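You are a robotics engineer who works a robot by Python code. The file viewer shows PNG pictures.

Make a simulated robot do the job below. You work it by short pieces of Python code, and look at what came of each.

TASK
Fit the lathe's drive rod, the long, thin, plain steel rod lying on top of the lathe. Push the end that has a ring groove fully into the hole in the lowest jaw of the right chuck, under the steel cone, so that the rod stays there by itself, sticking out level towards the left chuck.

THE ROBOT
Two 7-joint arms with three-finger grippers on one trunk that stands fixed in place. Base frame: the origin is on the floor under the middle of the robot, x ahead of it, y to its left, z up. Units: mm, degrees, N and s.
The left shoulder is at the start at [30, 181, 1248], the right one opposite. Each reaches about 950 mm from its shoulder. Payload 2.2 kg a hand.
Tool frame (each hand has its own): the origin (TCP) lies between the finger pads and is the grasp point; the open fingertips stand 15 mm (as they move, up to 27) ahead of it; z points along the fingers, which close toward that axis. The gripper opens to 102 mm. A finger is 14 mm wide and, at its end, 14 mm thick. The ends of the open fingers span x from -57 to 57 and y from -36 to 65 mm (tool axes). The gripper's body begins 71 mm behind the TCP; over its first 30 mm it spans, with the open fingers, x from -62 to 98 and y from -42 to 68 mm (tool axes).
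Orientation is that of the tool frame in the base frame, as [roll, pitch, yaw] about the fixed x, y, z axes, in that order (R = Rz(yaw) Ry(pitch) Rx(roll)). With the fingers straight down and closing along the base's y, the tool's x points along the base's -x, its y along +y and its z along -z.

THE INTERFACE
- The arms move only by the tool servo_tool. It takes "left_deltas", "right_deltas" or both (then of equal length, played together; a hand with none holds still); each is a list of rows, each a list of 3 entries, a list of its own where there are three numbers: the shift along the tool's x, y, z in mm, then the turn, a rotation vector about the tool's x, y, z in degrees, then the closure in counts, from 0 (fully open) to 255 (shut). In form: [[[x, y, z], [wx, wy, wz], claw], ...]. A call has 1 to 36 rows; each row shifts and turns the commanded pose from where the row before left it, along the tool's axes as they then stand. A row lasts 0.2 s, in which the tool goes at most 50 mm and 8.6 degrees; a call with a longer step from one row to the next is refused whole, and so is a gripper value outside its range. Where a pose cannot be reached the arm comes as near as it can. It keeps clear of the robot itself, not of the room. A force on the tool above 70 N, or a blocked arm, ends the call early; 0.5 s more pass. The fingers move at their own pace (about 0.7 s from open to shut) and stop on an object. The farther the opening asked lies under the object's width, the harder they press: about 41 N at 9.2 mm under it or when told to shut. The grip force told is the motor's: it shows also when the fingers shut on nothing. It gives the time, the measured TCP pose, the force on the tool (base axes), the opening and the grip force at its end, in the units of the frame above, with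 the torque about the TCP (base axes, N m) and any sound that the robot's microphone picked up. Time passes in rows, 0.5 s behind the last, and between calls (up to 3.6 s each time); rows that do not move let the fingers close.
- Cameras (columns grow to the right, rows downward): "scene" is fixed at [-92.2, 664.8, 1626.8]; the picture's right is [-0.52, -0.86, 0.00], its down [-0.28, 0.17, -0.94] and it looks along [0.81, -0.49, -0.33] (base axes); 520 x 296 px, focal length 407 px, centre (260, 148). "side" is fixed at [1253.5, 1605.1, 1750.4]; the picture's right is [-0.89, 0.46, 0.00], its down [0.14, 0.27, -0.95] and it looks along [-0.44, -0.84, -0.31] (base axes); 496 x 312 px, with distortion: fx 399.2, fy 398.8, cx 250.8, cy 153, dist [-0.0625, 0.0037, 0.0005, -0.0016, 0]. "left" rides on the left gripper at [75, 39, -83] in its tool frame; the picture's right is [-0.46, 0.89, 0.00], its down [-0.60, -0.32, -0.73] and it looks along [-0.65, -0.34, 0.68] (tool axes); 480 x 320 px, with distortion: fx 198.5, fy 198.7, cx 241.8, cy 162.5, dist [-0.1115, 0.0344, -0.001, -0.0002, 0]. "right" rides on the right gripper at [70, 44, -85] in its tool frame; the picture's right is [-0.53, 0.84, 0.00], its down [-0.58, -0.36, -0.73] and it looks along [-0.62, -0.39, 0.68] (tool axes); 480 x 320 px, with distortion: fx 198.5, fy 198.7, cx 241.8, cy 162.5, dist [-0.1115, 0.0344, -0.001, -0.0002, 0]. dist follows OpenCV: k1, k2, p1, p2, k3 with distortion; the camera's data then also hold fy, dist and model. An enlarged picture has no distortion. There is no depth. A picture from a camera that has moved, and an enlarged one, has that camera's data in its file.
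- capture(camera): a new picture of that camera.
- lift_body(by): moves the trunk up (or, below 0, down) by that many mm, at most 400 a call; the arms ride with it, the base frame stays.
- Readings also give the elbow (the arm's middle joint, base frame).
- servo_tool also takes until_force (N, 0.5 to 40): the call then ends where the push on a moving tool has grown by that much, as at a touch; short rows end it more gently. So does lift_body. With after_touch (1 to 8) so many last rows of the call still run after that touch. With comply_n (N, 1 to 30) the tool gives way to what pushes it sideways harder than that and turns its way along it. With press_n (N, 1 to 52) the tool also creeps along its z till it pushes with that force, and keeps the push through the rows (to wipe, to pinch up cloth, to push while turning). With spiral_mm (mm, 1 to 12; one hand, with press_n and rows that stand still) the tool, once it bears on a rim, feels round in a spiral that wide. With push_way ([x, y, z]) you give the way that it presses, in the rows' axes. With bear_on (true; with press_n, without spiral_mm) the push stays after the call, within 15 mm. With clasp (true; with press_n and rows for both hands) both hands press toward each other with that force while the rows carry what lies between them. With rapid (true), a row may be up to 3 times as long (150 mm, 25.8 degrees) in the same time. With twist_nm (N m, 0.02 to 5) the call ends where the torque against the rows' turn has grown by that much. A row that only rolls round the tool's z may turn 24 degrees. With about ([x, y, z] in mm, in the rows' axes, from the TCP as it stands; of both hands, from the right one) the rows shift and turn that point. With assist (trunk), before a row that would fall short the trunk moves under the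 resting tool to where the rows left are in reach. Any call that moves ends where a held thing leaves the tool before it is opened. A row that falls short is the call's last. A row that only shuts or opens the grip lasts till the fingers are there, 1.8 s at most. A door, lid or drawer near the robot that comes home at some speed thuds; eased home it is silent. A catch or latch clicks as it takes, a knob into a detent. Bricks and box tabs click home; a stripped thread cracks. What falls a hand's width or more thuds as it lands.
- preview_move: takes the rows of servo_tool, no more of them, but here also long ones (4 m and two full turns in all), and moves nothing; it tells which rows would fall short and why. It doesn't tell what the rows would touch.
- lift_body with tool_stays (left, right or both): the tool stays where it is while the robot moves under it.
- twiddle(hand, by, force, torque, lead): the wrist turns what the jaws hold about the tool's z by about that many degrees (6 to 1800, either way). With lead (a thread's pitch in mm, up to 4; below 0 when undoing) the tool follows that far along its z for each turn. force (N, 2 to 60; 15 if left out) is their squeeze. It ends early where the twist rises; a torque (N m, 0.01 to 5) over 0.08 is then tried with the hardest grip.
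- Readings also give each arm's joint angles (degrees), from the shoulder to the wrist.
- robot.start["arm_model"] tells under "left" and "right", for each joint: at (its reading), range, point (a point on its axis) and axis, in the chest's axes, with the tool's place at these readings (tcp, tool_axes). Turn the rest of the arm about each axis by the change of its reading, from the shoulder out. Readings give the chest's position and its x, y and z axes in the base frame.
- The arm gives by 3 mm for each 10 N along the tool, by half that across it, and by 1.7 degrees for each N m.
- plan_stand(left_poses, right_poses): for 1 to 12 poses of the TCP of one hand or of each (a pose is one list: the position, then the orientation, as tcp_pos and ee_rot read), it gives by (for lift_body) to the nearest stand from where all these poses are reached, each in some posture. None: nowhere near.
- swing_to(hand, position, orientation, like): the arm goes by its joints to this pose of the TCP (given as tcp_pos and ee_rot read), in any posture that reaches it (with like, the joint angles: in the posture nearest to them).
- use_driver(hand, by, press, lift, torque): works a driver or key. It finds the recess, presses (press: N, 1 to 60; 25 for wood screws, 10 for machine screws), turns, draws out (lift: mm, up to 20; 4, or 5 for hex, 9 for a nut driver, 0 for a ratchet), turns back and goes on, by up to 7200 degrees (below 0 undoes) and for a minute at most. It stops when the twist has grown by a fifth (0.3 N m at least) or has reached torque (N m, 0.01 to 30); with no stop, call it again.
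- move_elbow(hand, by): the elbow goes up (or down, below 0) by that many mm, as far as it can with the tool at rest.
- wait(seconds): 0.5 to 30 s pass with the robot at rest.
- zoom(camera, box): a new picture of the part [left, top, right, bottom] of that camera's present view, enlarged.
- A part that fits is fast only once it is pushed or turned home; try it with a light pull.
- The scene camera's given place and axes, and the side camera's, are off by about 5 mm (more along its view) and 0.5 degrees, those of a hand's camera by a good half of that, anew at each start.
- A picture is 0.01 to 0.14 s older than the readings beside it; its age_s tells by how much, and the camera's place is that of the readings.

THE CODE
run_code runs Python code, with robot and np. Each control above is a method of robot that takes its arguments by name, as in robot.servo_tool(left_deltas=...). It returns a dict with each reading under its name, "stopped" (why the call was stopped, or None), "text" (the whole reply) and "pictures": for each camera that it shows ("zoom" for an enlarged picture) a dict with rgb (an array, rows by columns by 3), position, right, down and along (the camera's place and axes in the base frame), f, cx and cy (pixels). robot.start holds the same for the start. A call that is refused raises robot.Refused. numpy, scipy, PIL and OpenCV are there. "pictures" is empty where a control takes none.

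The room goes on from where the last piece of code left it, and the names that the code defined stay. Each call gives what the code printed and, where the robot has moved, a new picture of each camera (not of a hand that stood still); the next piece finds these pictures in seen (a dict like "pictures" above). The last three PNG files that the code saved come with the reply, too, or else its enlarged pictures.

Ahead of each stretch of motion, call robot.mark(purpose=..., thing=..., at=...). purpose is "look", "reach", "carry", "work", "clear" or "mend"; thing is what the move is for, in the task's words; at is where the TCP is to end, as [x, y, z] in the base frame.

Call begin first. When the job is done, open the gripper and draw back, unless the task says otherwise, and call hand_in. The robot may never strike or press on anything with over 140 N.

Request:
begin()

```text
The code runs in /workdir/runs/start0.
time: 0.0
left_tcp_pos: [405.1, 495.9, 1458.6]
left_ee_rot: [-180.0, -0.1, -180.0]
left_ft_force: [1.2, -0.4, -0.7]
left_moment: [0.04, -0.02, 0.01]
left_finger_gap: 99.9
left_gripper_force: 0.0
left_joint angles: [21.0, 8.9, -3.7, 64.8, -19.1, 101.7, -26.3]
left_elbow: [109.7, 335.6, 1583.4]
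right_tcp_pos: [494.6, 36.6, 1504.6]
right_ee_rot: [-180.0, -0.1, -179.9]
right_ft_force: [-0.6, -0.3, 0.6]
right_moment: [-0.04, 0.01, -0.03]
right_finger_gap: 99.8
right_gripper_force: 0.0
right_joint angles: [-38.7, 43.1, -11.5, 46.6, -17.0, 113.6, 33.4]
right_elbow: [233.6, -124.6, 1563.8]
trunk travel left (down, up): [-332.0, 208.0]
chest position: [4.1, 1.9, 1246.7]
chest axes: [[1.0, 0.0004, -0.0027], [-0.0004, 1.0, -0.0017], [0.0027, 0.0017, 1.0]]
at 0 s; pictures: scene, right, left, side
```

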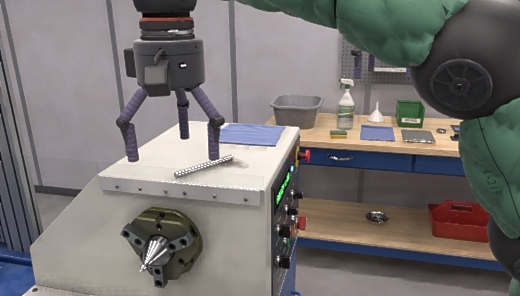

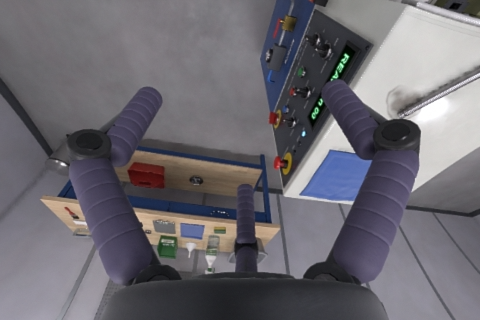

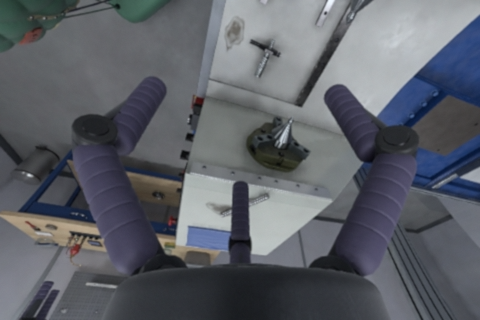

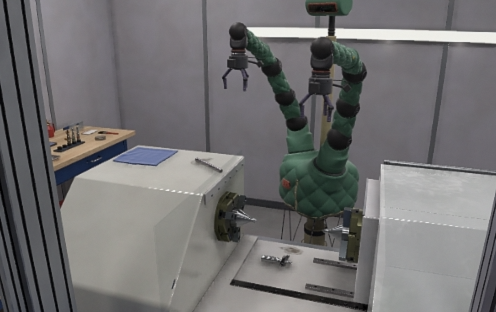

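```python
from PIL import Image
import json
print(robot.start.keys())
print(robot.start['arm_model'])
def save(p,name): Image.fromarray(np.asarray(p['rgb']).astype('uint8')).save(name)
def Z(cam,box,name):
    r=robot.zoom(camera=cam,box=box); p=r['pictures']['zoom']; save(p,name); 
    print({k:v for k,v in p.items() if k!='rgb'}, p['rgb'].shape)
    return p
z1=Z('scene',[160,135,250,195],'z1.png')
z2=Z('scene',[110,200,215,296],'z2.png')
z3=Z('side',[200,180,280,250],'z3.png')
```

```text
dict_keys(['stopped', 'text', 'time', 'left_tcp_pos', 'left_ee_rot', 'left_ft_force', 'left_moment', 'left_finger_gap', 'left_gripper_force', 'left_joint angles', 'left_elbow', 'right_tcp_pos', 'right_ee_rot', 'right_ft_force', 'right_moment', 'right_finger_gap', 'right_gripper_force', 'right_joint angles', 'right_elbow', 'trunk travel left (down, up)', 'chest position', 'chest axes', 'pictures', 'arm_model'])
{'left': {'at': [21.01, 8.86, -3.67, 64.83, -19.09, 101.75, -26.29], 'range': [[-129.0, 129.0], [-84.0, 118.0], [-26.0, 95.0], [2.0, 147.0], [-164.0, 164.0], [-115.0, 115.0], [-172.0, 172.0]], 'point': [[27.1, 122.0, -155.7], [26.7, 179.1, 1.7], [53.1, 252.0, 172.1], [103.8, 332.9, 337.6], [188.6, 388.6, 395.8], [394.7, 490.5, 444.8], [395.0, 490.6, 374.8]], 'axis': [[-0.0025, 0.3413, 0.94], [-0.3576, 0.8775, -0.3196], [-0.3576, 0.8775, -0.3196], [-0.3576, 0.8775, -0.3196], [-0.8768, -0.4333, -0.2085], [-0.4431, 0.8965, 0.0004], [-0.0043, -0.0026, 1.0]], 'slides': [False, False, False, False, False, False, False], 'tcp': [395.6, 491.0, 216.3], 'tool_axes': [[-1.0, -0.0002, -0.0043], [-0.0003, 1.0, 0.0026], [0.0043, 0.0026, -1.0]]}, 'right': {'at': [-38.7, 43.14, -11.47, 46.58, -16.99, 113.55, 33.44], 'range': [[-129.0, 129.0], [-84.0, 118.0], [-26.0, 95.0], [2.0, 147.0], [-164.0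, 164.0], [-115.0, 115.0], [-172.0, 172.0]], 'point': [[27.1, -125.7, -156.1], [26.7, -183.4, 1.1], [126.1, -155.3, 157.2], [227.7, -126.6, 316.4], [305.9, -88.2, 394.4], [485.2, 30.4, 489.4], [485.5, 30.6, 419.4]], 'axis': [[0.0025, 0.3445, -0.9388], [-0.626, 0.7326, 0.2672], [-0.626, 0.7326, 0.2672], [-0.626, 0.7326, 0.2672], [0.763, 0.5046, 0.4041], [-0.5516, 0.8341, -0.0001], [0.0041, 0.0026, -1.0]], 'slides': [False, False, False, False, False, False, False], 'tcp': [486.2, 31.0, 260.8], 'tool_axes': [[-1.0, -0.0005, -0.0041], [-0.0005, 1.0, 0.0026], [0.0041, 0.0026, -1.0]]}}
{'position': array([ -92.2,  664.8, 1626.8]), 'right': array([-0.5184, -0.8552,  0.    ]), 'down': array([-0.2843,  0.1723, -0.9431]), 'along': array([ 0.8065, -0.4889, -0.3325]), 'f': 2006.0, 'cx': 531.3, 'cy': 64.1, 'age_s': 0.079} (296, 520, 3)
{'position': array([ -92.2,  664.8, 1626.8]), 'right': array([-0.5184, -0.8552,  0.    ]), 'down': array([-0.2843,  0.1723, -0.9431]), 'along': array([ 0.8065, -0.4889, -0.3325]), 'f': 1253.8, 'cx': 560.6, 'cy': -160.3, 'age_s': 0.079} (296, 520, 3)
{'position': array([1253.5, 1605.1, 1750.4]), 'right': array([-0.8855,  0.4647,  0.    ]), 'down': array([ 0.1426,  0.2718, -0.9517]), 'along': array([-0.4423, -0.8427, -0.3069]), 'f': 1764.9, 'cx': 295.7, 'cy': -119.7, 'age_s': 0.066} (312, 496, 3)
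at 0 s; pictures: z1.png, z2.png, z3.png
```

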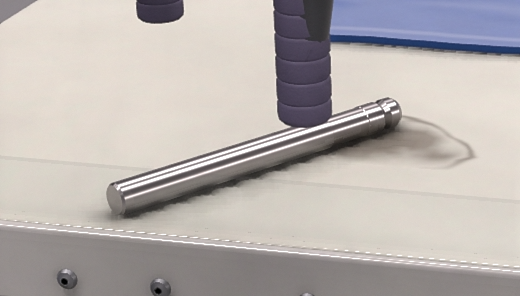

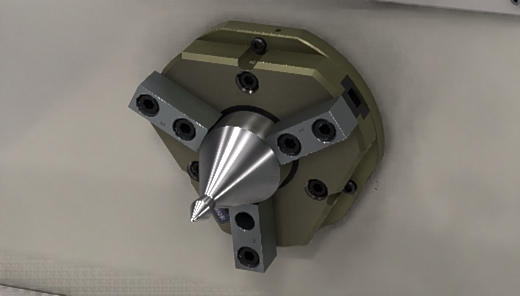

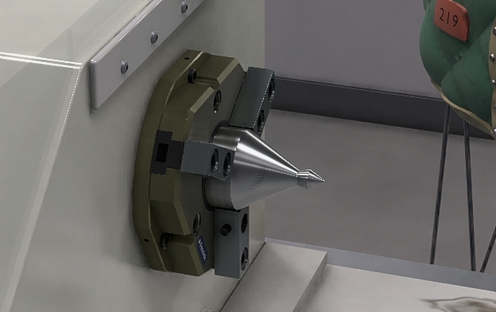

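```python
def up(p,name,s=2):
    im=Image.fromarray(np.asarray(p['rgb']).astype('uint8')); im=im.resize((im.width*s,im.height*s),Image.BICUBIC); im.save(name)
def Z(cam,box,name,s=2):
    r=robot.zoom(camera=cam,box=box); p=r['pictures']['zoom']; up(p,name,s); 
    print({k:v for k,v in p.items() if k!='rgb'}, p['rgb'].shape)
    return p
z4=Z('side',[180,150,236,185],'z4.png')
z5=Z('left',[205,180,295,240],'z5.png')
z6=Z('right',[375,50,480,130],'z6.png')
```

```text
{'position': array([1253.5, 1605.1, 1750.4]), 'right': array([-0.8855,  0.4647,  0.    ]), 'down': array([ 0.1426,  0.2718, -0.9517]), 'along': array([-0.4423, -0.8427, -0.3069]), 'f': 3528.6, 'cx': 626.7, 'cy': 27.2, 'age_s': 0.066} (312, 496, 3)
{'position': array([ 329.9,  535.7, 1540.7]), 'right': array([ 0.4632,  0.8863, -0.001 ]), 'down': array([ 0.6051, -0.3156,  0.7309]), 'along': array([ 0.6475, -0.3393, -0.6825]), 'f': 1025.4, 'cx': 196.1, 'cy': -90.6, 'age_s': 0.026} (320, 480, 3)
{'position': array([ 424.4,   80.4, 1589.4]), 'right': array([ 0.534 ,  0.8455, -0.0012]), 'down': array([ 0.5777, -0.3637,  0.7308]), 'along': array([ 0.6174, -0.3909, -0.6826]), 'f': 714.2, 'cx': -483.2, 'cy': 442.5, 'age_s': 0.029} (320, 480, 3)
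at 0 s; pictures: z4.png, z5.png, z6.png
```

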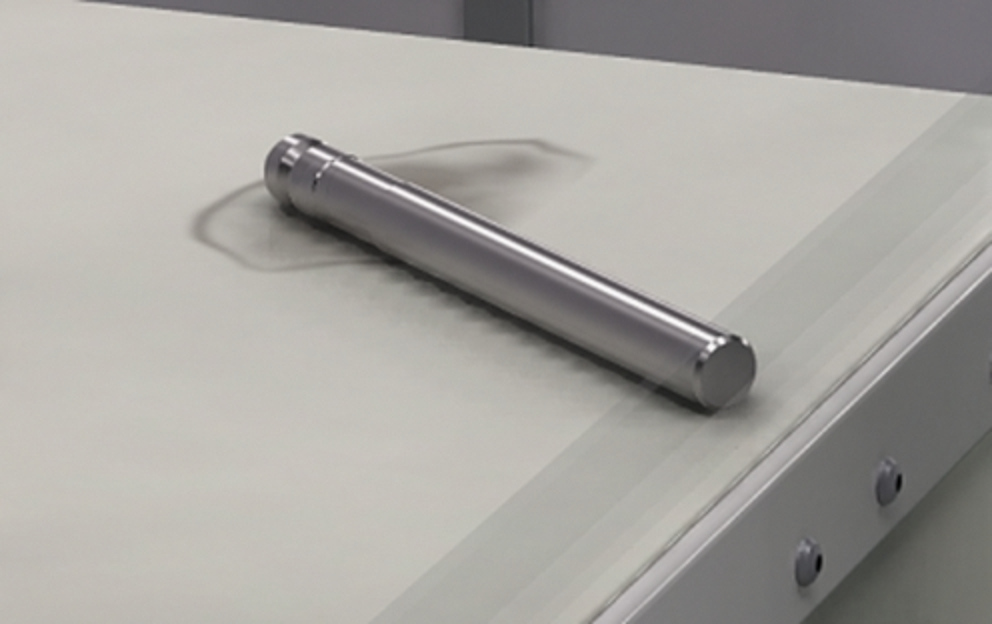

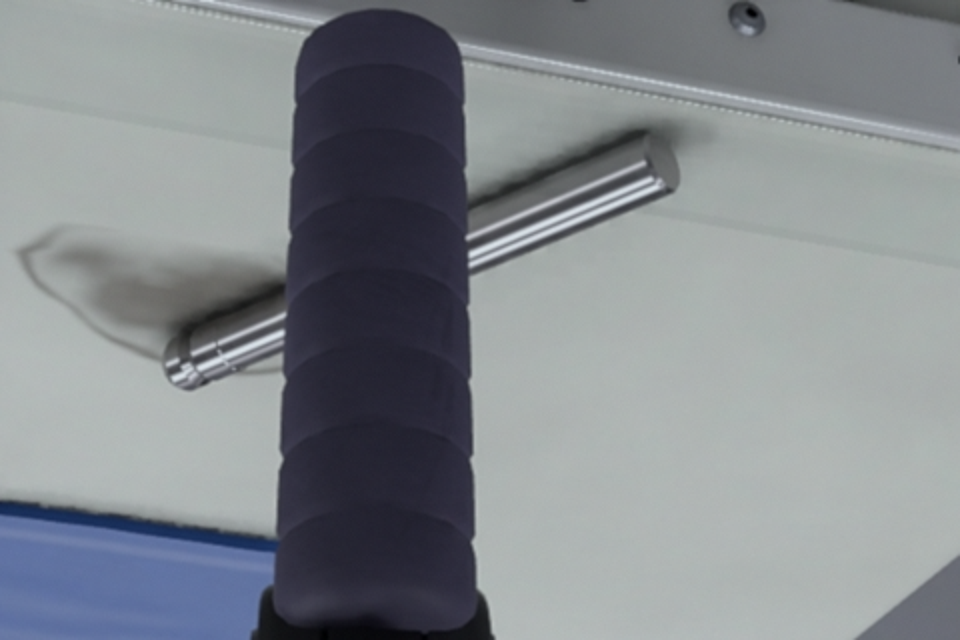

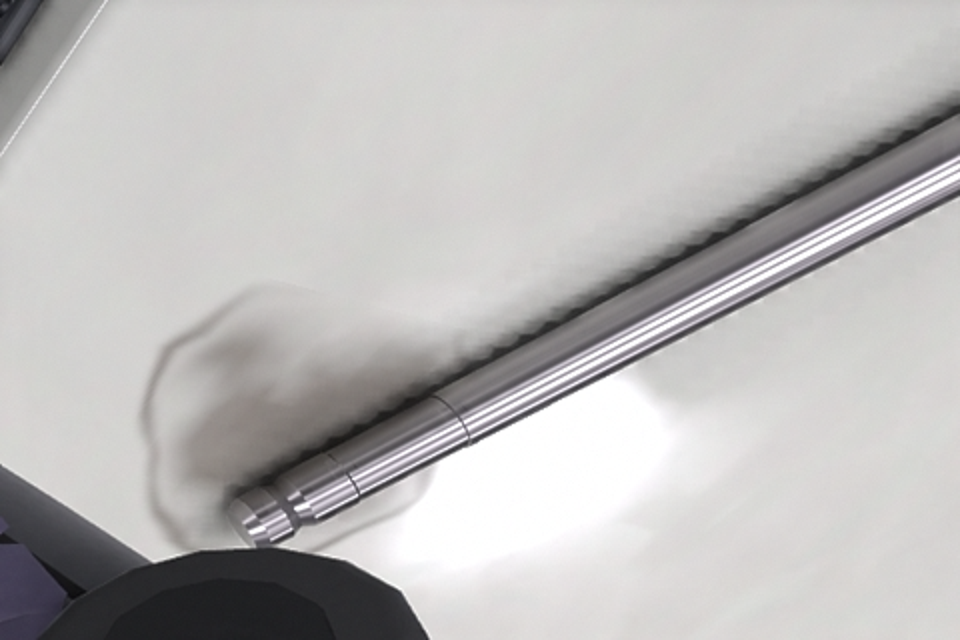

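```python
z7=Z('scene',[130,250,190,290],'z7.png')
z8=Z('left',[240,105,320,165],'z8.png')
z9=Z('side',[215,205,270,245],'z9.png')
```

```text
{'position': array([ -92.2,  664.8, 1626.8]), 'right': array([-0.5184, -0.8552,  0.    ]), 'down': array([-0.2843,  0.1723, -0.9431]), 'along': array([ 0.8065, -0.4889, -0.3325]), 'f': 3009.0, 'cx': 1000.0, 'cy': -754.8, 'age_s': 0.079} (296, 520, 3)
{'position': array([ 329.9,  535.7, 1540.7]), 'right': array([ 0.4632,  0.8863, -0.001 ]), 'down': array([ 0.6051, -0.3156,  0.7309]), 'along': array([ 0.6475, -0.3393, -0.6825]), 'f': 1032.8, 'cx': 35.7, 'cy': 306.4, 'age_s': 0.026} (320, 480, 3)
{'position': array([1253.5, 1605.1, 1750.4]), 'right': array([-0.8855,  0.4647,  0.    ]), 'down': array([ 0.1426,  0.2718, -0.9517]), 'along': array([-0.4423, -0.8427, -0.3069]), 'f': 3085.7, 'cx': 312.2, 'cy': -402.5, 'age_s': 0.066} (312, 496, 3)
at 0 s; pictures: z7.png, z8.png, z9.png
```

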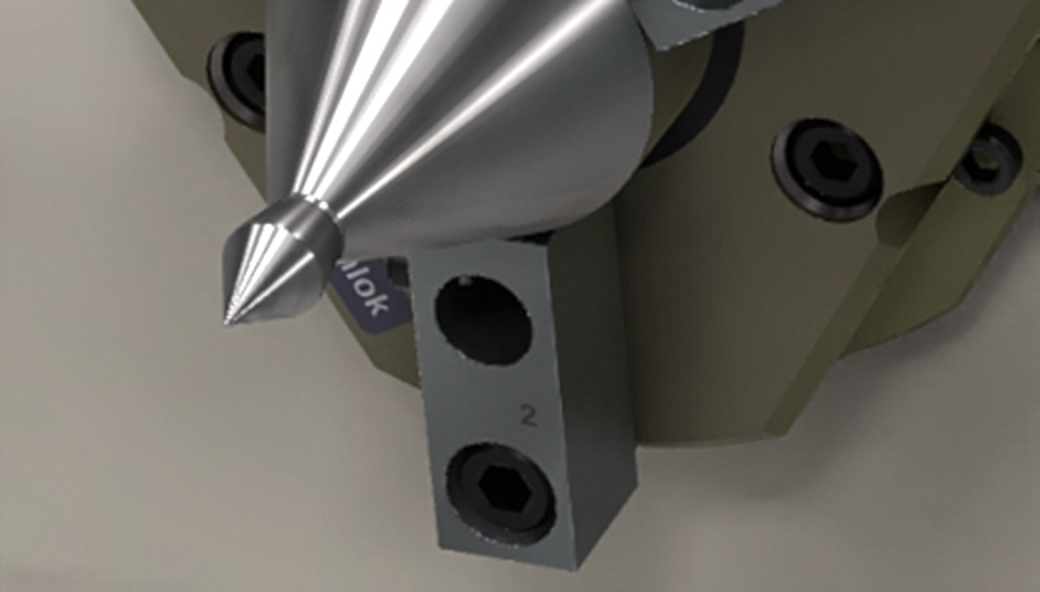

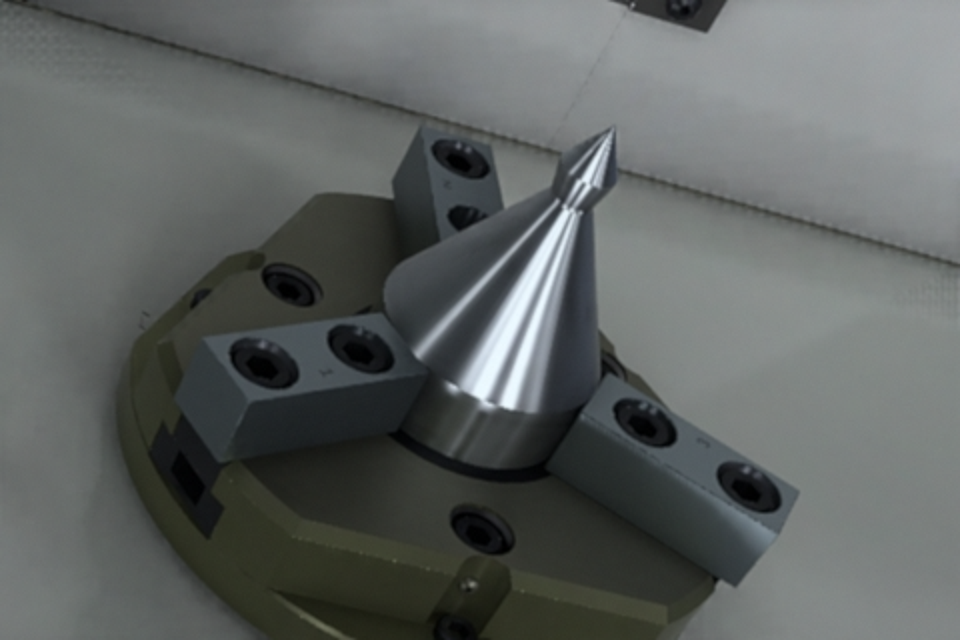

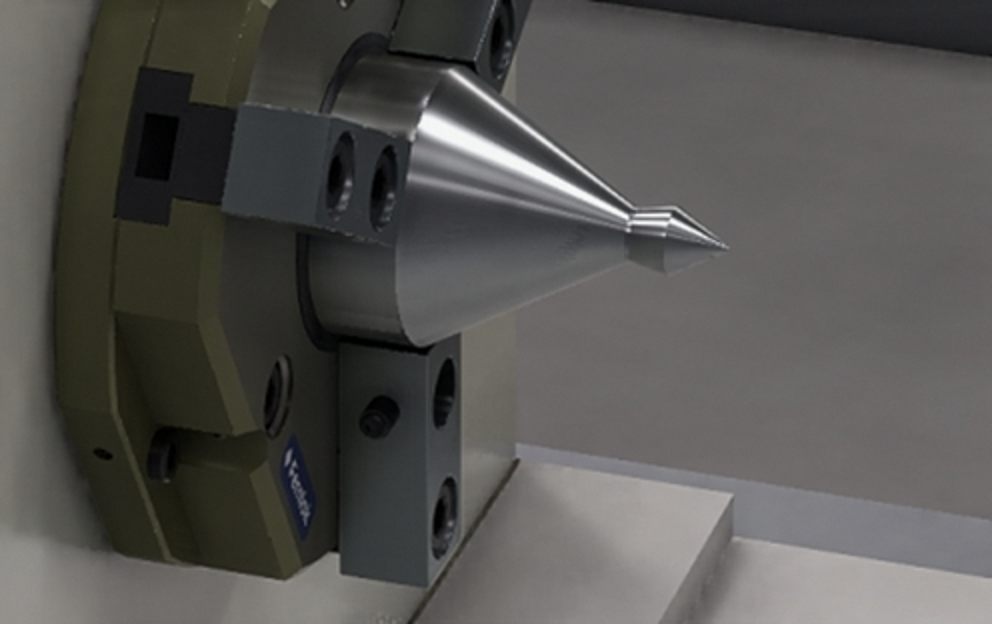

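```python
def ray(p,u,v,s=2):
    u=(u+0.5)/s-0.5; v=(v+0.5)/s-0.5
    d=np.array(p['along'])+np.array(p['right'])*(u-p['cx'])/p['f']+np.array(p['down'])*(v-p['cy'])/p['f']
    return np.array(p['position'],float), d/np.linalg.norm(d)
def tri(*rs):
    A=np.zeros((3,3));b=np.zeros(3)
    for o,d in rs:
        M=np.eye(3)-np.outer(d,d);A+=M;b+=M@o
    x=np.linalg.solve(A,b)
    return x.round(1),[round(float(np.linalg.norm(np.cross(x-o,d))),1) for o,d in rs]
def proj(p,X,s=2):
    d=np.array(X)-p['position']; z=d@p['along']
    u=p['cx']+p['f']*(d@p['right'])/z; v=p['cy']+p['f']*(d@p['down'])/z
    return np.array([(u+.5)*s-.5,(v+.5)*s-.5])
print('plain end',tri(ray(z1,115,199,1),ray(z4,728,372),ray(z5,661,163)))
print('groove end',tri(ray(z1,394,111,1),ray(z4,284,165),ray(z5,180,364),ray(z6,242,523)))
print('groove end hands',tri(ray(z5,180,364),ray(z6,242,523)))
print('cone tip',tri(ray(z7,225,324),ray(z8,615,126),ray(z9,729,248)))
print('hole',tri(ray(z7,484,320),ray(z9,445,392)))
print('hole',tri(ray(z7,484,320),ray(z9,445,392),ray(z8,472,222)))
print('low screw',tri(ray(z7,501,493),ray(z9,445,517),ray(z8,461,159)))
print('jaw bottom near',tri(ray(z7,577,571),ray(z9,461,551),ray(z8,421,124)))
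print('jaw bottom far',tri(ray(z7,440,547),ray(z9,427,587),ray(z8,491,145)))
print('jaw1 outer screw',tri(ray(z2,324,130,1),ray(z8,264,363)))
print('jaw1 inner screw',tri(ray(z2,289,145,1),ray(z8,361,348),ray(z9,502,42)))
print('jaw3 outer screw',tri(ray(z2,147,104,1),ray(z8,749,487),ray(z9,341,172)))
print('jaw3 inner screw',tri(ray(z2,184,129,1),ray(z8,645,422),ray(z9,384,187)))
```

```text
plain end (array([ 735. ,  392.6, 1260.5]), [4.8, 0.2, 4.7])
groove end (array([ 768.5,  233.7, 1261.6]), [7.4, 1.1, 5.4, 3.8])
groove end hands (array([ 772. ,  237.5, 1259.1]), [2.1, 2.1])
cone tip (array([ 652.5,  513.2, 1099.7]), [5.4, 6.1, 1.5])
hole (array([ 699.4,  459.4, 1050.2]), [0.5, 0.5])
hole (array([ 700.2,  464.9, 1051.8]), [5.8, 1.6, 6.6])
low screw (array([ 700.8,  465.2, 1019.6]), [6.3, 1.6, 6.9])
jaw bottom near (array([ 693.4,  457. , 1005.4]), [6.7, 0.7, 6.9])
jaw bottom far (array([ 709.1,  473.3, 1007.5]), [6.2, 2.0, 7.1])
jaw1 outer screw (array([ 647.2,  417.2, 1142.1]), [5.7, 5.7])
jaw1 inner screw (array([ 671.4,  435.6, 1122.2]), [5.7, 5.9, 0.5])
jaw3 outer screw (array([ 748.3,  513.8, 1141.3]), [5.1, 5.7, 1.4])
jaw3 inner screw (array([ 729. ,  494.2, 1124.3]), [5.4, 5.9, 1.4])
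at 0 s; pictures: none, as the robot has not moved
```

```python
g1=Z('scene',[95,50,245,170],'g1.png')
g2=Z('side',[285,65,355,130],'g2.png')
g3=Z('side',[200,170,420,312],'g3.png')
```

```text
{'position': array([ -92.2,  664.8, 1626.8]), 'right': array([-0.5184, -0.8552,  0.    ]), 'down': array([-0.2843,  0.1723, -0.9431]), 'along': array([ 0.8065, -0.4889, -0.3325]), 'f': 1003.0, 'cx': 482.0, 'cy': 241.7, 'age_s': 0.079} (296, 520, 3)
{'position': array([1253.5, 1605.1, 1750.4]), 'right': array([-0.8855,  0.4647,  0.    ]), 'down': array([ 0.1426,  0.2718, -0.9517]), 'along': array([-0.4423, -0.8427, -0.3069]), 'f': 1889.4, 'cx': -81.9, 'cy': 420.7, 'age_s': 0.066} (312, 496, 3)
{'position': array([1253.5, 1605.1, 1750.4]), 'right': array([-0.8855,  0.4647,  0.    ]), 'down': array([ 0.1426,  0.2718, -0.9517]), 'along': array([-0.4423, -0.8427, -0.3069]), 'f': 853.3, 'cx': 117.4, 'cy': -36.4, 'age_s': 0.066} (312, 496, 3)
at 0 s; pictures: g1.png, g2.png, g3.png
```

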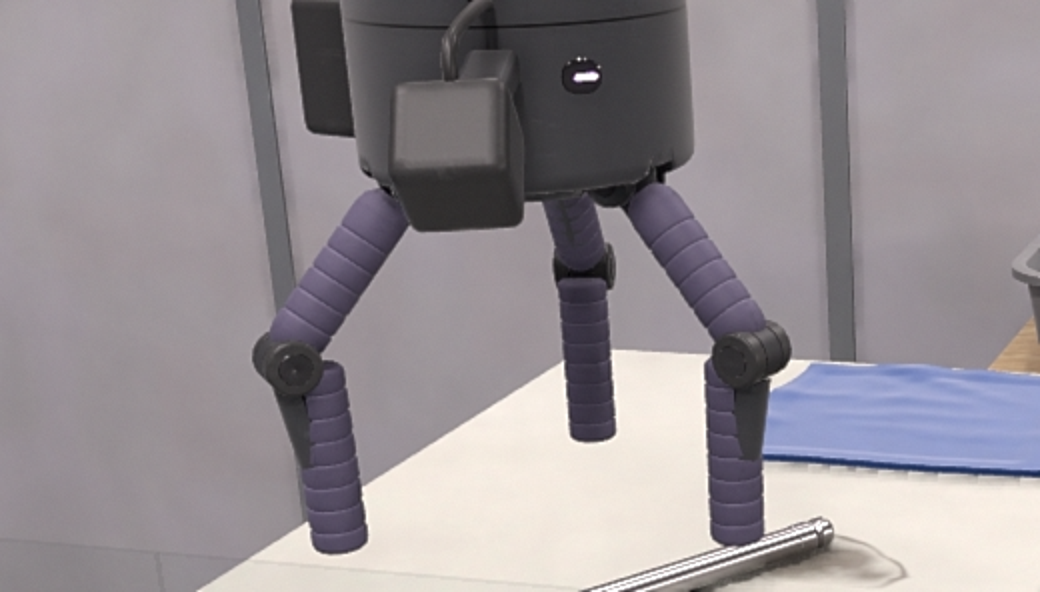

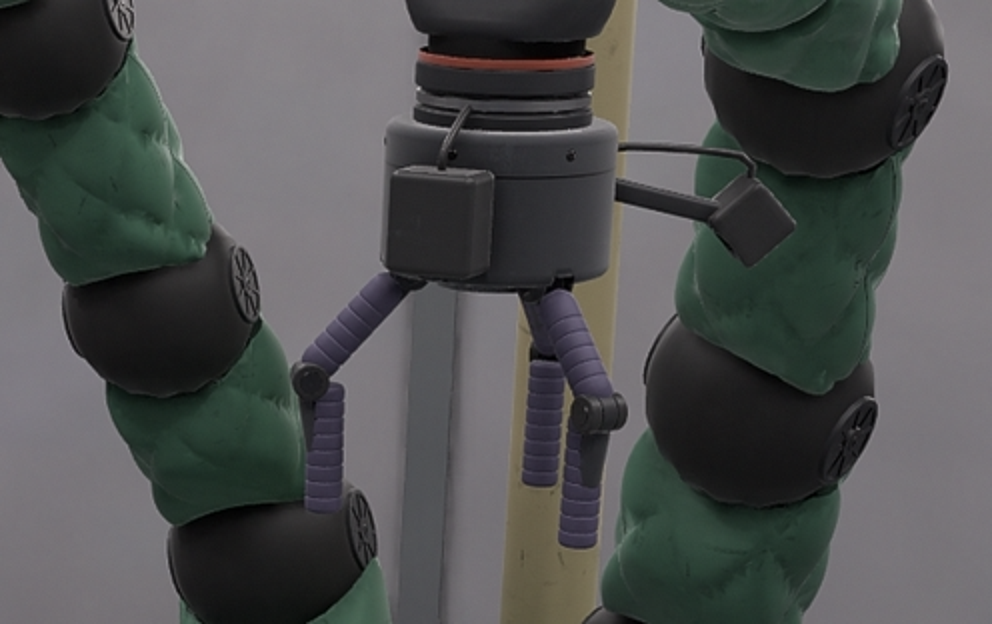

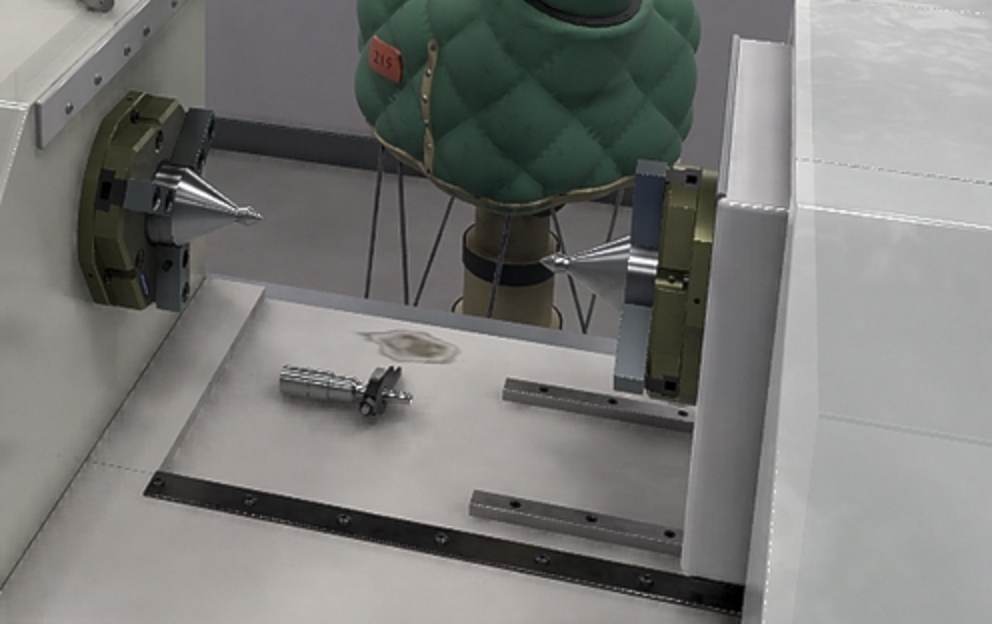

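```python
h1=Z('scene',[90,110,310,230],'h1.png')
h2=Z('side',[100,135,255,215],'h2.png')
h3=Z('left',[165,150,345,265],'h3.png')
```

```text
{'position': array([ -92.2,  664.8, 1626.8]), 'right': array([-0.5184, -0.8552,  0.    ]), 'down': array([-0.2843,  0.1723, -0.9431]), 'along': array([ 0.8065, -0.4889, -0.3325]), 'f': 961.1, 'cx': 401.8, 'cy': 96.0, 'age_s': 0.079} (296, 520, 3)
{'position': array([1253.5, 1605.1, 1750.4]), 'right': array([-0.8855,  0.4647,  0.    ]), 'down': array([ 0.1426,  0.2718, -0.9517]), 'along': array([-0.4423, -0.8427, -0.3069]), 'f': 1266.5, 'cx': 482.5, 'cy': 85.2, 'age_s': 0.066} (312, 496, 3)
{'position': array([ 329.9,  535.7, 1540.7]), 'right': array([ 0.4632,  0.8863, -0.001 ]), 'down': array([ 0.6051, -0.3156,  0.7309]), 'along': array([ 0.6475, -0.3393, -0.6825]), 'f': 502.1, 'cx': 203.2, 'cy': 38.7, 'age_s': 0.026} (320, 480, 3)
at 0 s; pictures: h1.png, h2.png, h3.png
```

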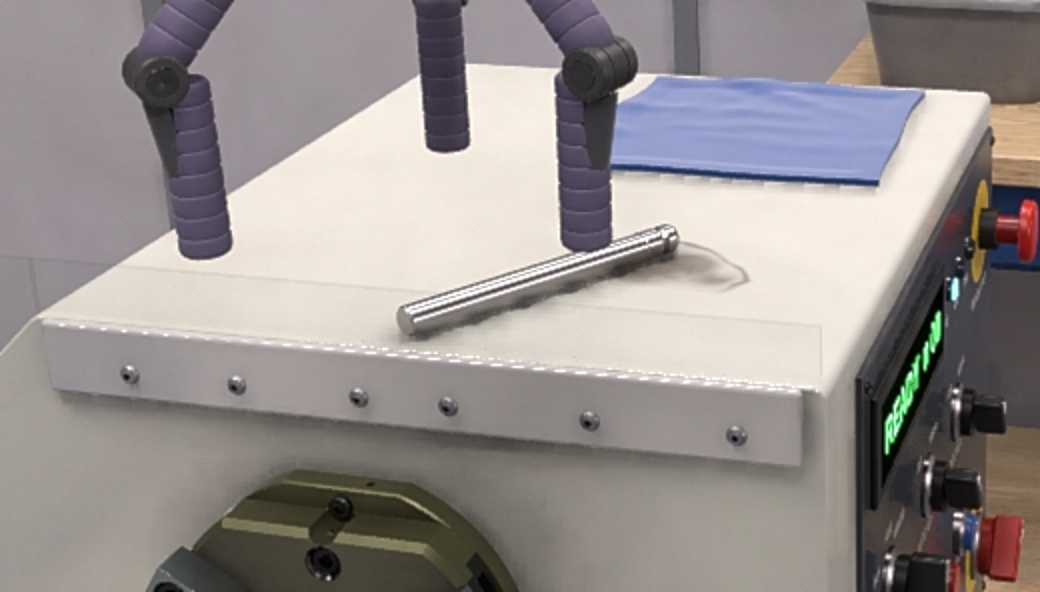

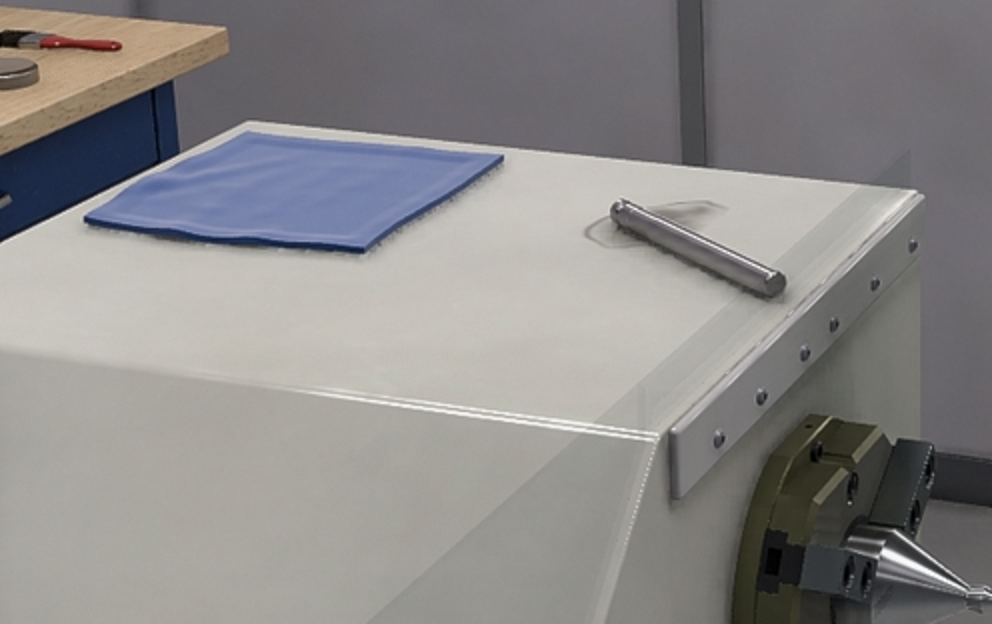

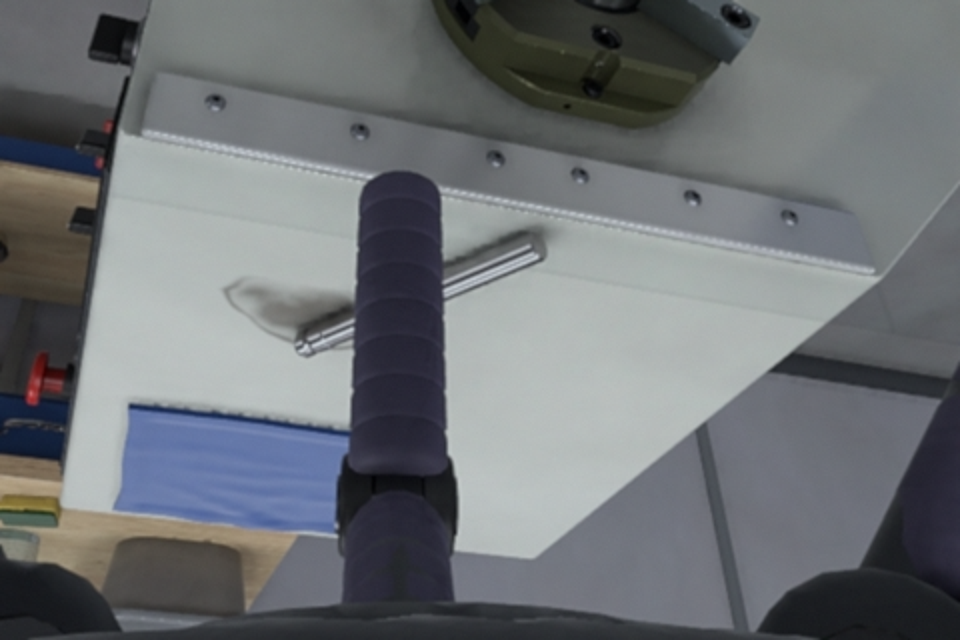

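```python
f1=Z('left',[90,65,190,160],'f1.png')
f2=Z('left',[305,75,405,170],'f2.png')
f3=Z('side',[212,55,262,100],'f3.png')
```

```text
{'position': array([ 329.9,  535.7, 1540.7]), 'right': array([ 0.4632,  0.8863, -0.001 ]), 'down': array([ 0.6051, -0.3156,  0.7309]), 'along': array([ 0.6475, -0.3393, -0.6825]), 'f': 619.5, 'cx': 577.2, 'cy': 327.7, 'age_s': 0.026} (320, 480, 3)
{'position': array([ 329.9,  535.7, 1540.7]), 'right': array([ 0.4632,  0.8863, -0.001 ]), 'down': array([ 0.6051, -0.3156,  0.7309]), 'along': array([ 0.6475, -0.3393, -0.6825]), 'f': 617.9, 'cx': -135.1, 'cy': 294.3, 'age_s': 0.026} (320, 480, 3)
{'position': array([1253.5, 1605.1, 1750.4]), 'right': array([-0.8855,  0.4647,  0.    ]), 'down': array([ 0.1426,  0.2718, -0.9517]), 'along': array([-0.4423, -0.8427, -0.3069]), 'f': 2740.9, 'cx': 342.8, 'cy': 676.5, 'age_s': 0.066} (312, 496, 3)
at 0 s; pictures: f1.png, f2.png, f3.png
```

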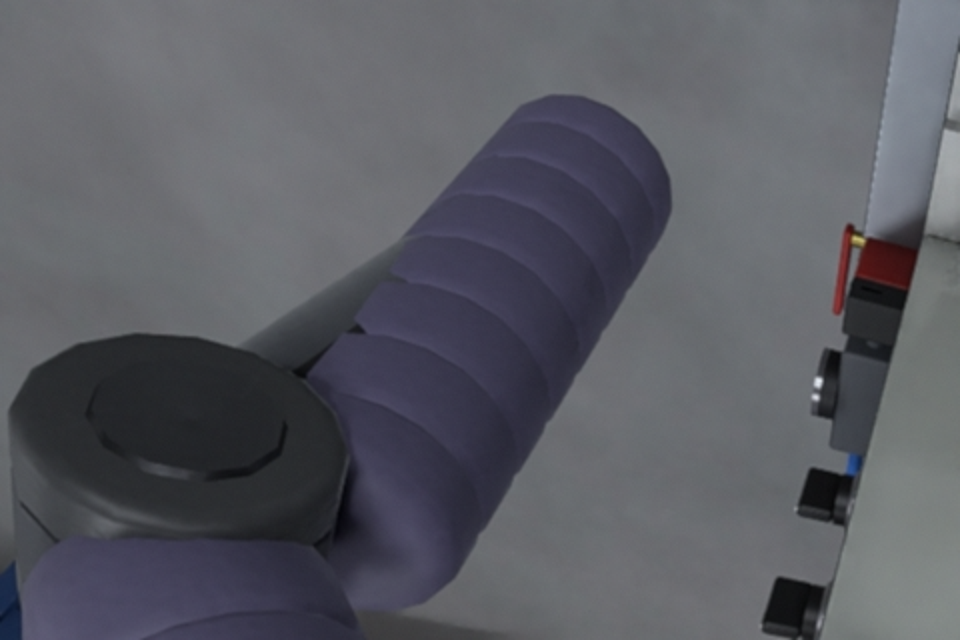

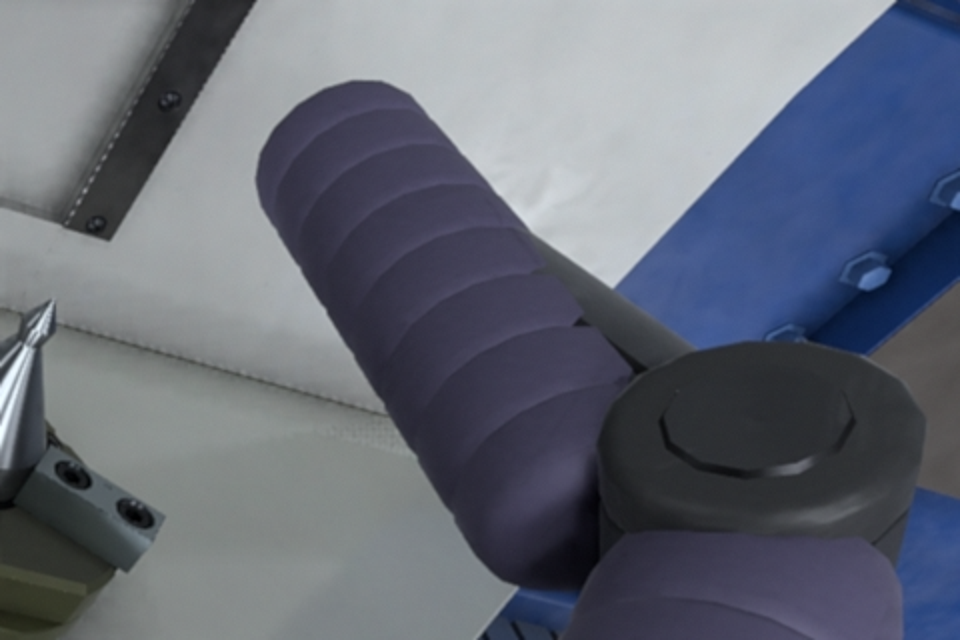

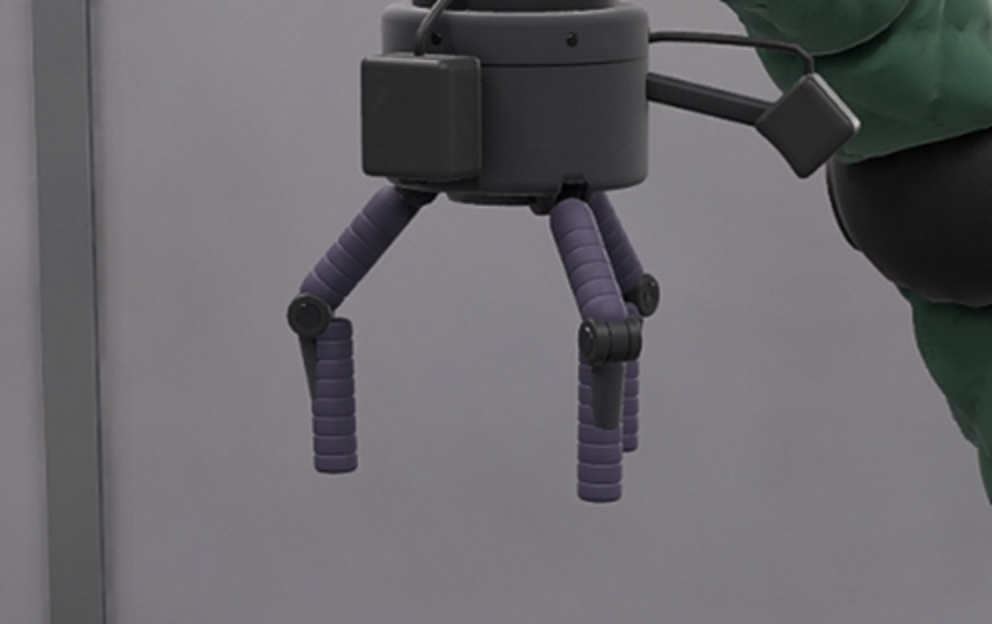

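```python
from scipy.spatial.transform import Rotation as Rot
from scipy.optimize import least_squares
def RM(rpy): return Rot.from_euler('xyz',rpy,degrees=True).as_matrix()
S=robot.start
PL0,RL0=np.array(S['left_tcp_pos']),RM(S['left_ee_rot']); PR0,RR0=np.array(S['right_tcp_pos']),RM(S['right_ee_rot'])
for p in (z1,z2,z7,g1,h1): p['cam']='scene'
for p in (z3,z4,z9,g2,g3,h2,f3): p['cam']='side'
for p in (z5,z8,h3,f1,f2): p['cam']='left'
z6['cam']='right'
cams=['scene','side','left','right']
CAL={c:np.zeros(6) for c in cams}
def cpose(p,cal=None):
    cal=CAL if cal is None else cal
    if 'R0' not in p:
        R=np.stack([p['right'],p['down'],p['along']],1); U,_,Vt=np.linalg.svd(R); p['R0']=U@Vt
    R=p['R0']; c=cal[p['cam']]
    return p['position']+R@c[:3], R@Rot.from_rotvec(np.radians(c[3:])).as_matrix()
def cproj(p,X,s=2,cal=None):
    o,R=cpose(p,cal); d=(np.array(X)-o)@R
    u=p['cx']+p['f']*d[...,0]/d[...,2]; v=p['cy']+p['f']*d[...,1]/d[...,2]
    return np.stack([(u+.5)*s-.5,(v+.5)*s-.5],-1)
def cray(p,u,v,s=2,cal=None):
    o,R=cpose(p,cal); u=(u+0.5)/s-0.5; v=(v+0.5)/s-0.5
    d=R@np.array([(u-p['cx'])/p['f'],(v-p['cy'])/p['f'],1]); return o,d/np.linalg.norm(d)
def tip(a,r=57.5,z=15.3): return np.array([r*np.cos(np.radians(a)),r*np.sin(np.radians(a)),z])
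known=[(g1,339.5,544.5,PL0+RL0@tip(90)),(g1,592.5,435,PL0+RL0@tip(210)),(g1,737,536.5,PL0+RL0@tip(-30)),
(g2,323,510,PL0+RL0@tip(210)),(g2,579,544.5,PL0+RL0@tip(90)),(g2,540,483.5,PL0+RL0@tip(-30)),
(f3,335.5,469,PR0+RR0@tip(210)),(f3,599.5,499,PR0+RR0@tip(90))]
for p,u,v,X in known: print(p['cam'],(cproj(p,X)-[u,v]).round(1))
D=lambda u,v:(2*u+.5,2*v+.5)
ties={
'plain':[(z1,*D(115,199)),(z4,728,372),(z5,661,163)],
'groove':[(z5,180,364),(z6,242,523)],
'cone':[(z7,225,324),(z8,615,126),(z9,729,248)],
'hole':[(z7,484,320),(z9,445,392)],
'lows':[(z7,501,493),(z9,445,517),(z8,461,159)],
'jbn':[(z7,577,571),(z9,461,551),(z8,421,124)],
'jbf':[(z7,440,547),(z9,427,587),(z8,491,145)],
'j1o':[(z2,*D(324,130)),(z8,264,363)],
'j1i':[(z2,*D(289,145)),(z8,361,348),(z9,502,42)],
'j3o':[(z2,*D(147,104)),(z8,749,487),(z9,341,172)],
'j3i':[(z2,*D(184,129)),(z8,645,422),(z9,384,187)],
's1':[(h1,736,436),(h2,913,245),(h3,215,102)],
's2':[(h1,589,421),(h2,876,284),(h3,359,131)],
's3':[(h1,447,407),(h2,835,324),(h3,495,158)],
's4':[(h1,358,398),(h2,806,353),(h3,580,175)],
's5':[(h1,236,385),(h2,762,397),(h3,692,198)],
's6':[(h1,129,375),(h2,719,439),(h3,789,217)],
'c1':[(h1,879,180),(h2,503,155),(h3,129,408)],
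'c2':[(h1,924,89),(h2,246,132),(h3,115,510)],
'c3':[(h1,659,77),(h2,84,217)],
}
sil=[(f1,-30,[(420,222),(470,163),(520,107),(560,95),(610,106),(655,148),(671,200),(640,270),(580,370),(520,470)]),
(f2,90,[(258,170),(280,121),(325,88),(365,80),(408,94),(460,152),(510,212),(280,240),(340,335),(410,450)]),
(z5,210,[(296,70),(315,33),(375,8),(435,25),(463,70),(468,250),(472,450),(288,250),(281,450)])]
def sdf_ray(o,d,a,r=57.5,z=15.3,rad=7,e=1.5):
    t=np.linspace(60,220,801); X=o+t[:,None]*d; c=tip(a,r,z)
    q1=np.hypot(X[:,0]-c[0],X[:,1]-c[1])-(rad-e); q2=X[:,2]-(z-e)
    s=np.hypot(np.maximum(q1,0),np.maximum(q2,0))+np.minimum(np.maximum(q1,q2),0)-e
    return s.min()
def BA(verbose=True):
    global CAL,PT
    names=list(ties)
    X0=[tri(*[cray(p,u,v) for p,u,v in ties[n]])[0] for n in names]
    def unpack(x):
        cal={c:x[6*i:6*i+6] for i,c in enumerate(cams)}
        return cal,dict(zip(names,x[24:].reshape(-1,3)))
    def res(x):
        cal,P=unpack(x); r=[]
        for c in cams:
            sg=np.array([3.5,3.5,6,.35,.35,.35])*(1 if c in('scene','side') else .6); r+=list(cal[c]/sg)
        for p,u,v,X in known:
            k=np.linalg.norm(X-p['position'])/p['f']/2; r+=list((cproj(p,X,cal=cal)-[u,v])*k/0.8)
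        for n in names:
            for p,u,v in ties[n]:
                k=np.linalg.norm(P[n]-p['position'])/p['f']/2
                r+=list((cproj(p,P[n],cal=cal)-[u,v])*k/np.hypot(1.5*k,.3))
        for p,a,pts in sil:
            for u,v in pts:
                o,d=cray(p,u,v,cal=cal); r.append(sdf_ray(RL0.T@(o-PL0),RL0.T@d,a)/0.6)
        zs=np.array([P['s%d'%i][2] for i in range(1,7)]); r+=list((zs-zs.mean())/0.3)
        r.append((P['plain'][2]-P['groove'][2])/.5)
        return np.array(r)
    x0=np.concatenate([CAL[c] for c in cams]+X0)
    s=least_squares(res,x0,loss='soft_l1',f_scale=2,diff_step=None)
    CAL,PT=unpack(s.x); cov=np.linalg.inv(s.jac.T@s.jac); sd=np.sqrt(np.diag(cov))
    print('cost',s.cost,len(s.fun),np.abs(s.fun).max())
    for c in cams: print(c,CAL[c].round(2))
    for i,n in enumerate(names): print(n,PT[n].round(1),sd[24+3*i:27+3*i].round(1),tri(*[cray(p,u,v) for p,u,v in ties[n]])[1])
BA()
```

```text
scene [ -6.1 -12.1]
scene [-11.8  -6.2]
scene [-16.   -7.4]
side [ -7.2 -19.5]
side [-10.6 -21.9]
side [ -8.9 -19.8]
side [ -9.7 -18.6]
side [-11. -23.]
cost 24.014455728190633 188 2.8204508671393875
scene [-2.48 -0.09 13.03  0.1  -0.32  0.66]
side [-1.03 -2.69  4.78  0.16 -0.03 -0.34]
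left [-0.99  5.92  2.44 -0.23 -0.27 -0.07]
right [ 0.26  0.56 -0.24 -0.03  0.02  0.03]
plain [ 736.1  392.7 1266.9] [1.  1.  0.8] [0.2, 0.1, 0.1]
groove [ 768.3  235.5 1266.9] [1.6 1.5 0.9] [0.0, 0.0]
cone [ 654.2  512.7 1108.6] [1. 1. 1.] [0.2, 0.1, 0.2]
hole [ 701.7  465.2 1061.3] [1.2 1.2 1.2] [0.2, 0.2]
lows [ 702.2  465.6 1029.5] [1.2 1.3 1.2] [0.2, 0.1, 0.2]
jbn [ 694.9  457.5 1015.8] [1.2 1.3 1.3] [0.8, 1.0, 0.2]
jbf [ 710.5  473.7 1017.5] [1.2 1.3 1.3] [0.2, 0.3, 0.1]
j1o [ 653.3  416.3 1146.7] [2.  1.2 1.9] [0.2, 0.2]
j1i [ 672.9  436.  1130.8] [1.  1.1 1. ] [0.1, 0.2, 0.2]
j3o [ 749.4  512.9 1149.3] [1.2 1.1 1. ] [0.2, 0.3, 0.1]
j3i [ 730.2  493.6 1132.6] [1.1 1.1 1. ] [0.0, 0.1, 0.1]
s1 [ 601.3  289.7 1235.8] [0.9 1.2 0.8] [0.3, 0.3, 0.1]
s2 [ 650.2  338.9 1235.8] [1.  1.1 0.8] [0.3, 0.4, 0.4]
s3 [ 699.2  388.1 1235.8] [1.1 1.1 0.8] [0.4, 0.1, 0.5]
s4 [ 731.4  420.1 1235.8] [1.2 1.1 0.8] [0.2, 0.2, 0.2]
s5 [ 776.6  464.8 1235.7] [1.3 1.1 0.9] [0.5, 0.6, 0.5]
s6 [ 817.2  505.3 1235.7] [1.4 1.2 0.9] [0.4, 0.2, 0.4]
c1 [ 794.4   87.4 1263.5] [1.2 2.  1.3] [0.5, 0.9, 0.8]
c2 [ 930.2  -37.1 1264.3] [1.4 2.6 1.5] [0.6, 0.4, 0.9]
c3 [1054.5   95.7 1264.5] [1.5 2.6 1.6] [0.2, 0.2]
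at 0 s; pictures: none, as the robot has not moved
```

```python
A=np.array([-1,1,0])/2**.5; B=np.array([1,1,0])/2**.5; UP=np.array([0,0,1.])
def plane(p,u,v,X,n,s=2):
    o,d=cray(p,u,v,s); return o+d*((X-o)@n)/(d@n)
def online(p,u,v,X,w,s=2):
    o,d=cray(p,u,v,s); n=np.cross(d,w); n/=np.linalg.norm(n)
    t=np.linalg.lstsq(np.stack([w,-d],1),o-X,rcond=None)[0]; return round(t[0],1),round((o-X)@n,2)
G,Pn=PT['groove'],PT['plain']; W=(Pn-G)/np.linalg.norm(Pn-G); print(W,np.degrees(np.arctan2(W[1],W[0])),np.linalg.norm(Pn-G))
for uv in [(294,518),(357,488),(468,432)]: print('marks',((plane(z6,*uv,G+6.5*UP,UP)-G)@W).round(1))
for p,uv in [(z6,(434,395)),(z6,(471,446)),(z6,(328,454)),(z6,(360,501)),(z6,(950,121)),(z6,(950,196)),(z4,(600,268)),(z4,(600,353)),(z5,(560,171)),(z5,(560,239))]: print(online(p,*uv,G,W))
H=PT['hole']; L=lambda X:np.array([(X-H)@A,(X-H)@B,(X-H)[2]]).round(1)
for uv in [(435,312),(532,328),(470,274),(498,366)]: print('rim',L(plane(z7,*uv,H,A)))
for n in ['cone','lows','jbn','jbf','j1o','j1i','j3o','j3i','s1','s6']: print(n,L(PT[n]))
print('plunger',L(plane(z9,382,412,PT['jbf'],B)),'jaw back',L(plane(z9,341,573,PT['jbf'],B)))
print('left cone',online(g3,541,261,PT['cone'],A),'housing',online(g3,715,285,PT['cone'],A))
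def Rdown(ang):
    x=np.array([np.cos(np.radians(ang)),np.sin(np.radians(ang)),0]); z=-UP; return np.stack([x,np.cross(z,x),z],1)
def rpy(R): return Rot.from_matrix(R).as_euler('xyz',degrees=True).round(2).tolist()
Rg=Rdown(101.6); Ri=Rdown(135)
Pg=Pn-35*W-5*Rg[:,1]+UP*21
Pi=H+A*105-5*Ri[:,1]+UP*21
print(Pg,Pi)
print(robot.plan_stand(left_poses=[list(Pg)+rpy(Rg),list(Pg+60*UP)+rpy(Rg),list(Pi)+rpy(Ri),list(Pi+110*A)+rpy(Ri),list(Pi+110*A+UP*260)+rpy(Ri)])['text'])
```

```text
[-2.00528381e-01  9.79687892e-01 -4.47099447e-05] 101.56785903252919 160.46886835020936
marks 8.2
marks 21.6
marks 44.1
(np.float64(44.1), np.float64(-5.96))
(np.float64(43.8), np.float64(9.07))
(np.float64(21.7), np.float64(-5.35))
(np.float64(21.3), np.float64(8.71))
(np.float64(134.5), np.float64(-5.99))
(np.float64(127.7), np.float64(8.04))
(np.float64(109.4), np.float64(-8.03))
(np.float64(121.3), np.float64(7.47))
(np.float64(134.1), np.float64(-7.58))
(np.float64(126.7), np.float64(7.7))
rim [ 0.   8.2 -0.1]
rim [-0.  -7.9 -0.3]
rim [-0.   1.6  7.8]
rim [ 0.  -1.4 -8.2]
cone [67.2 -0.1 47.3]
lows [ -0.1   0.6 -31.7]
jbn [ -0.7 -10.3 -45.5]
jbf [ -0.2  12.2 -43.8]
j1o [ -0.4 -68.9  85.5]
j1i [ -0.3 -41.1  69.5]
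j3o [-0.  67.4 88. ]
j3i [-0.1 40.2 71.3]
s1 [ -53.1 -195.1  174.6]
s6 [-53.3 110.  174.4]
plunger [-11.1  12.2  -0.4] jaw back [-21.4  12.2 -43.6]
left cone (np.float64(222.3), np.float64(0.21)) housing (np.float64(351.7), np.float64(-1.44))
[ 738.21491073  357.40995706 1287.90780616] [ 623.95900102  535.93524161 1082.25545791]
by: None
at 0 s; pictures: scene, side
```

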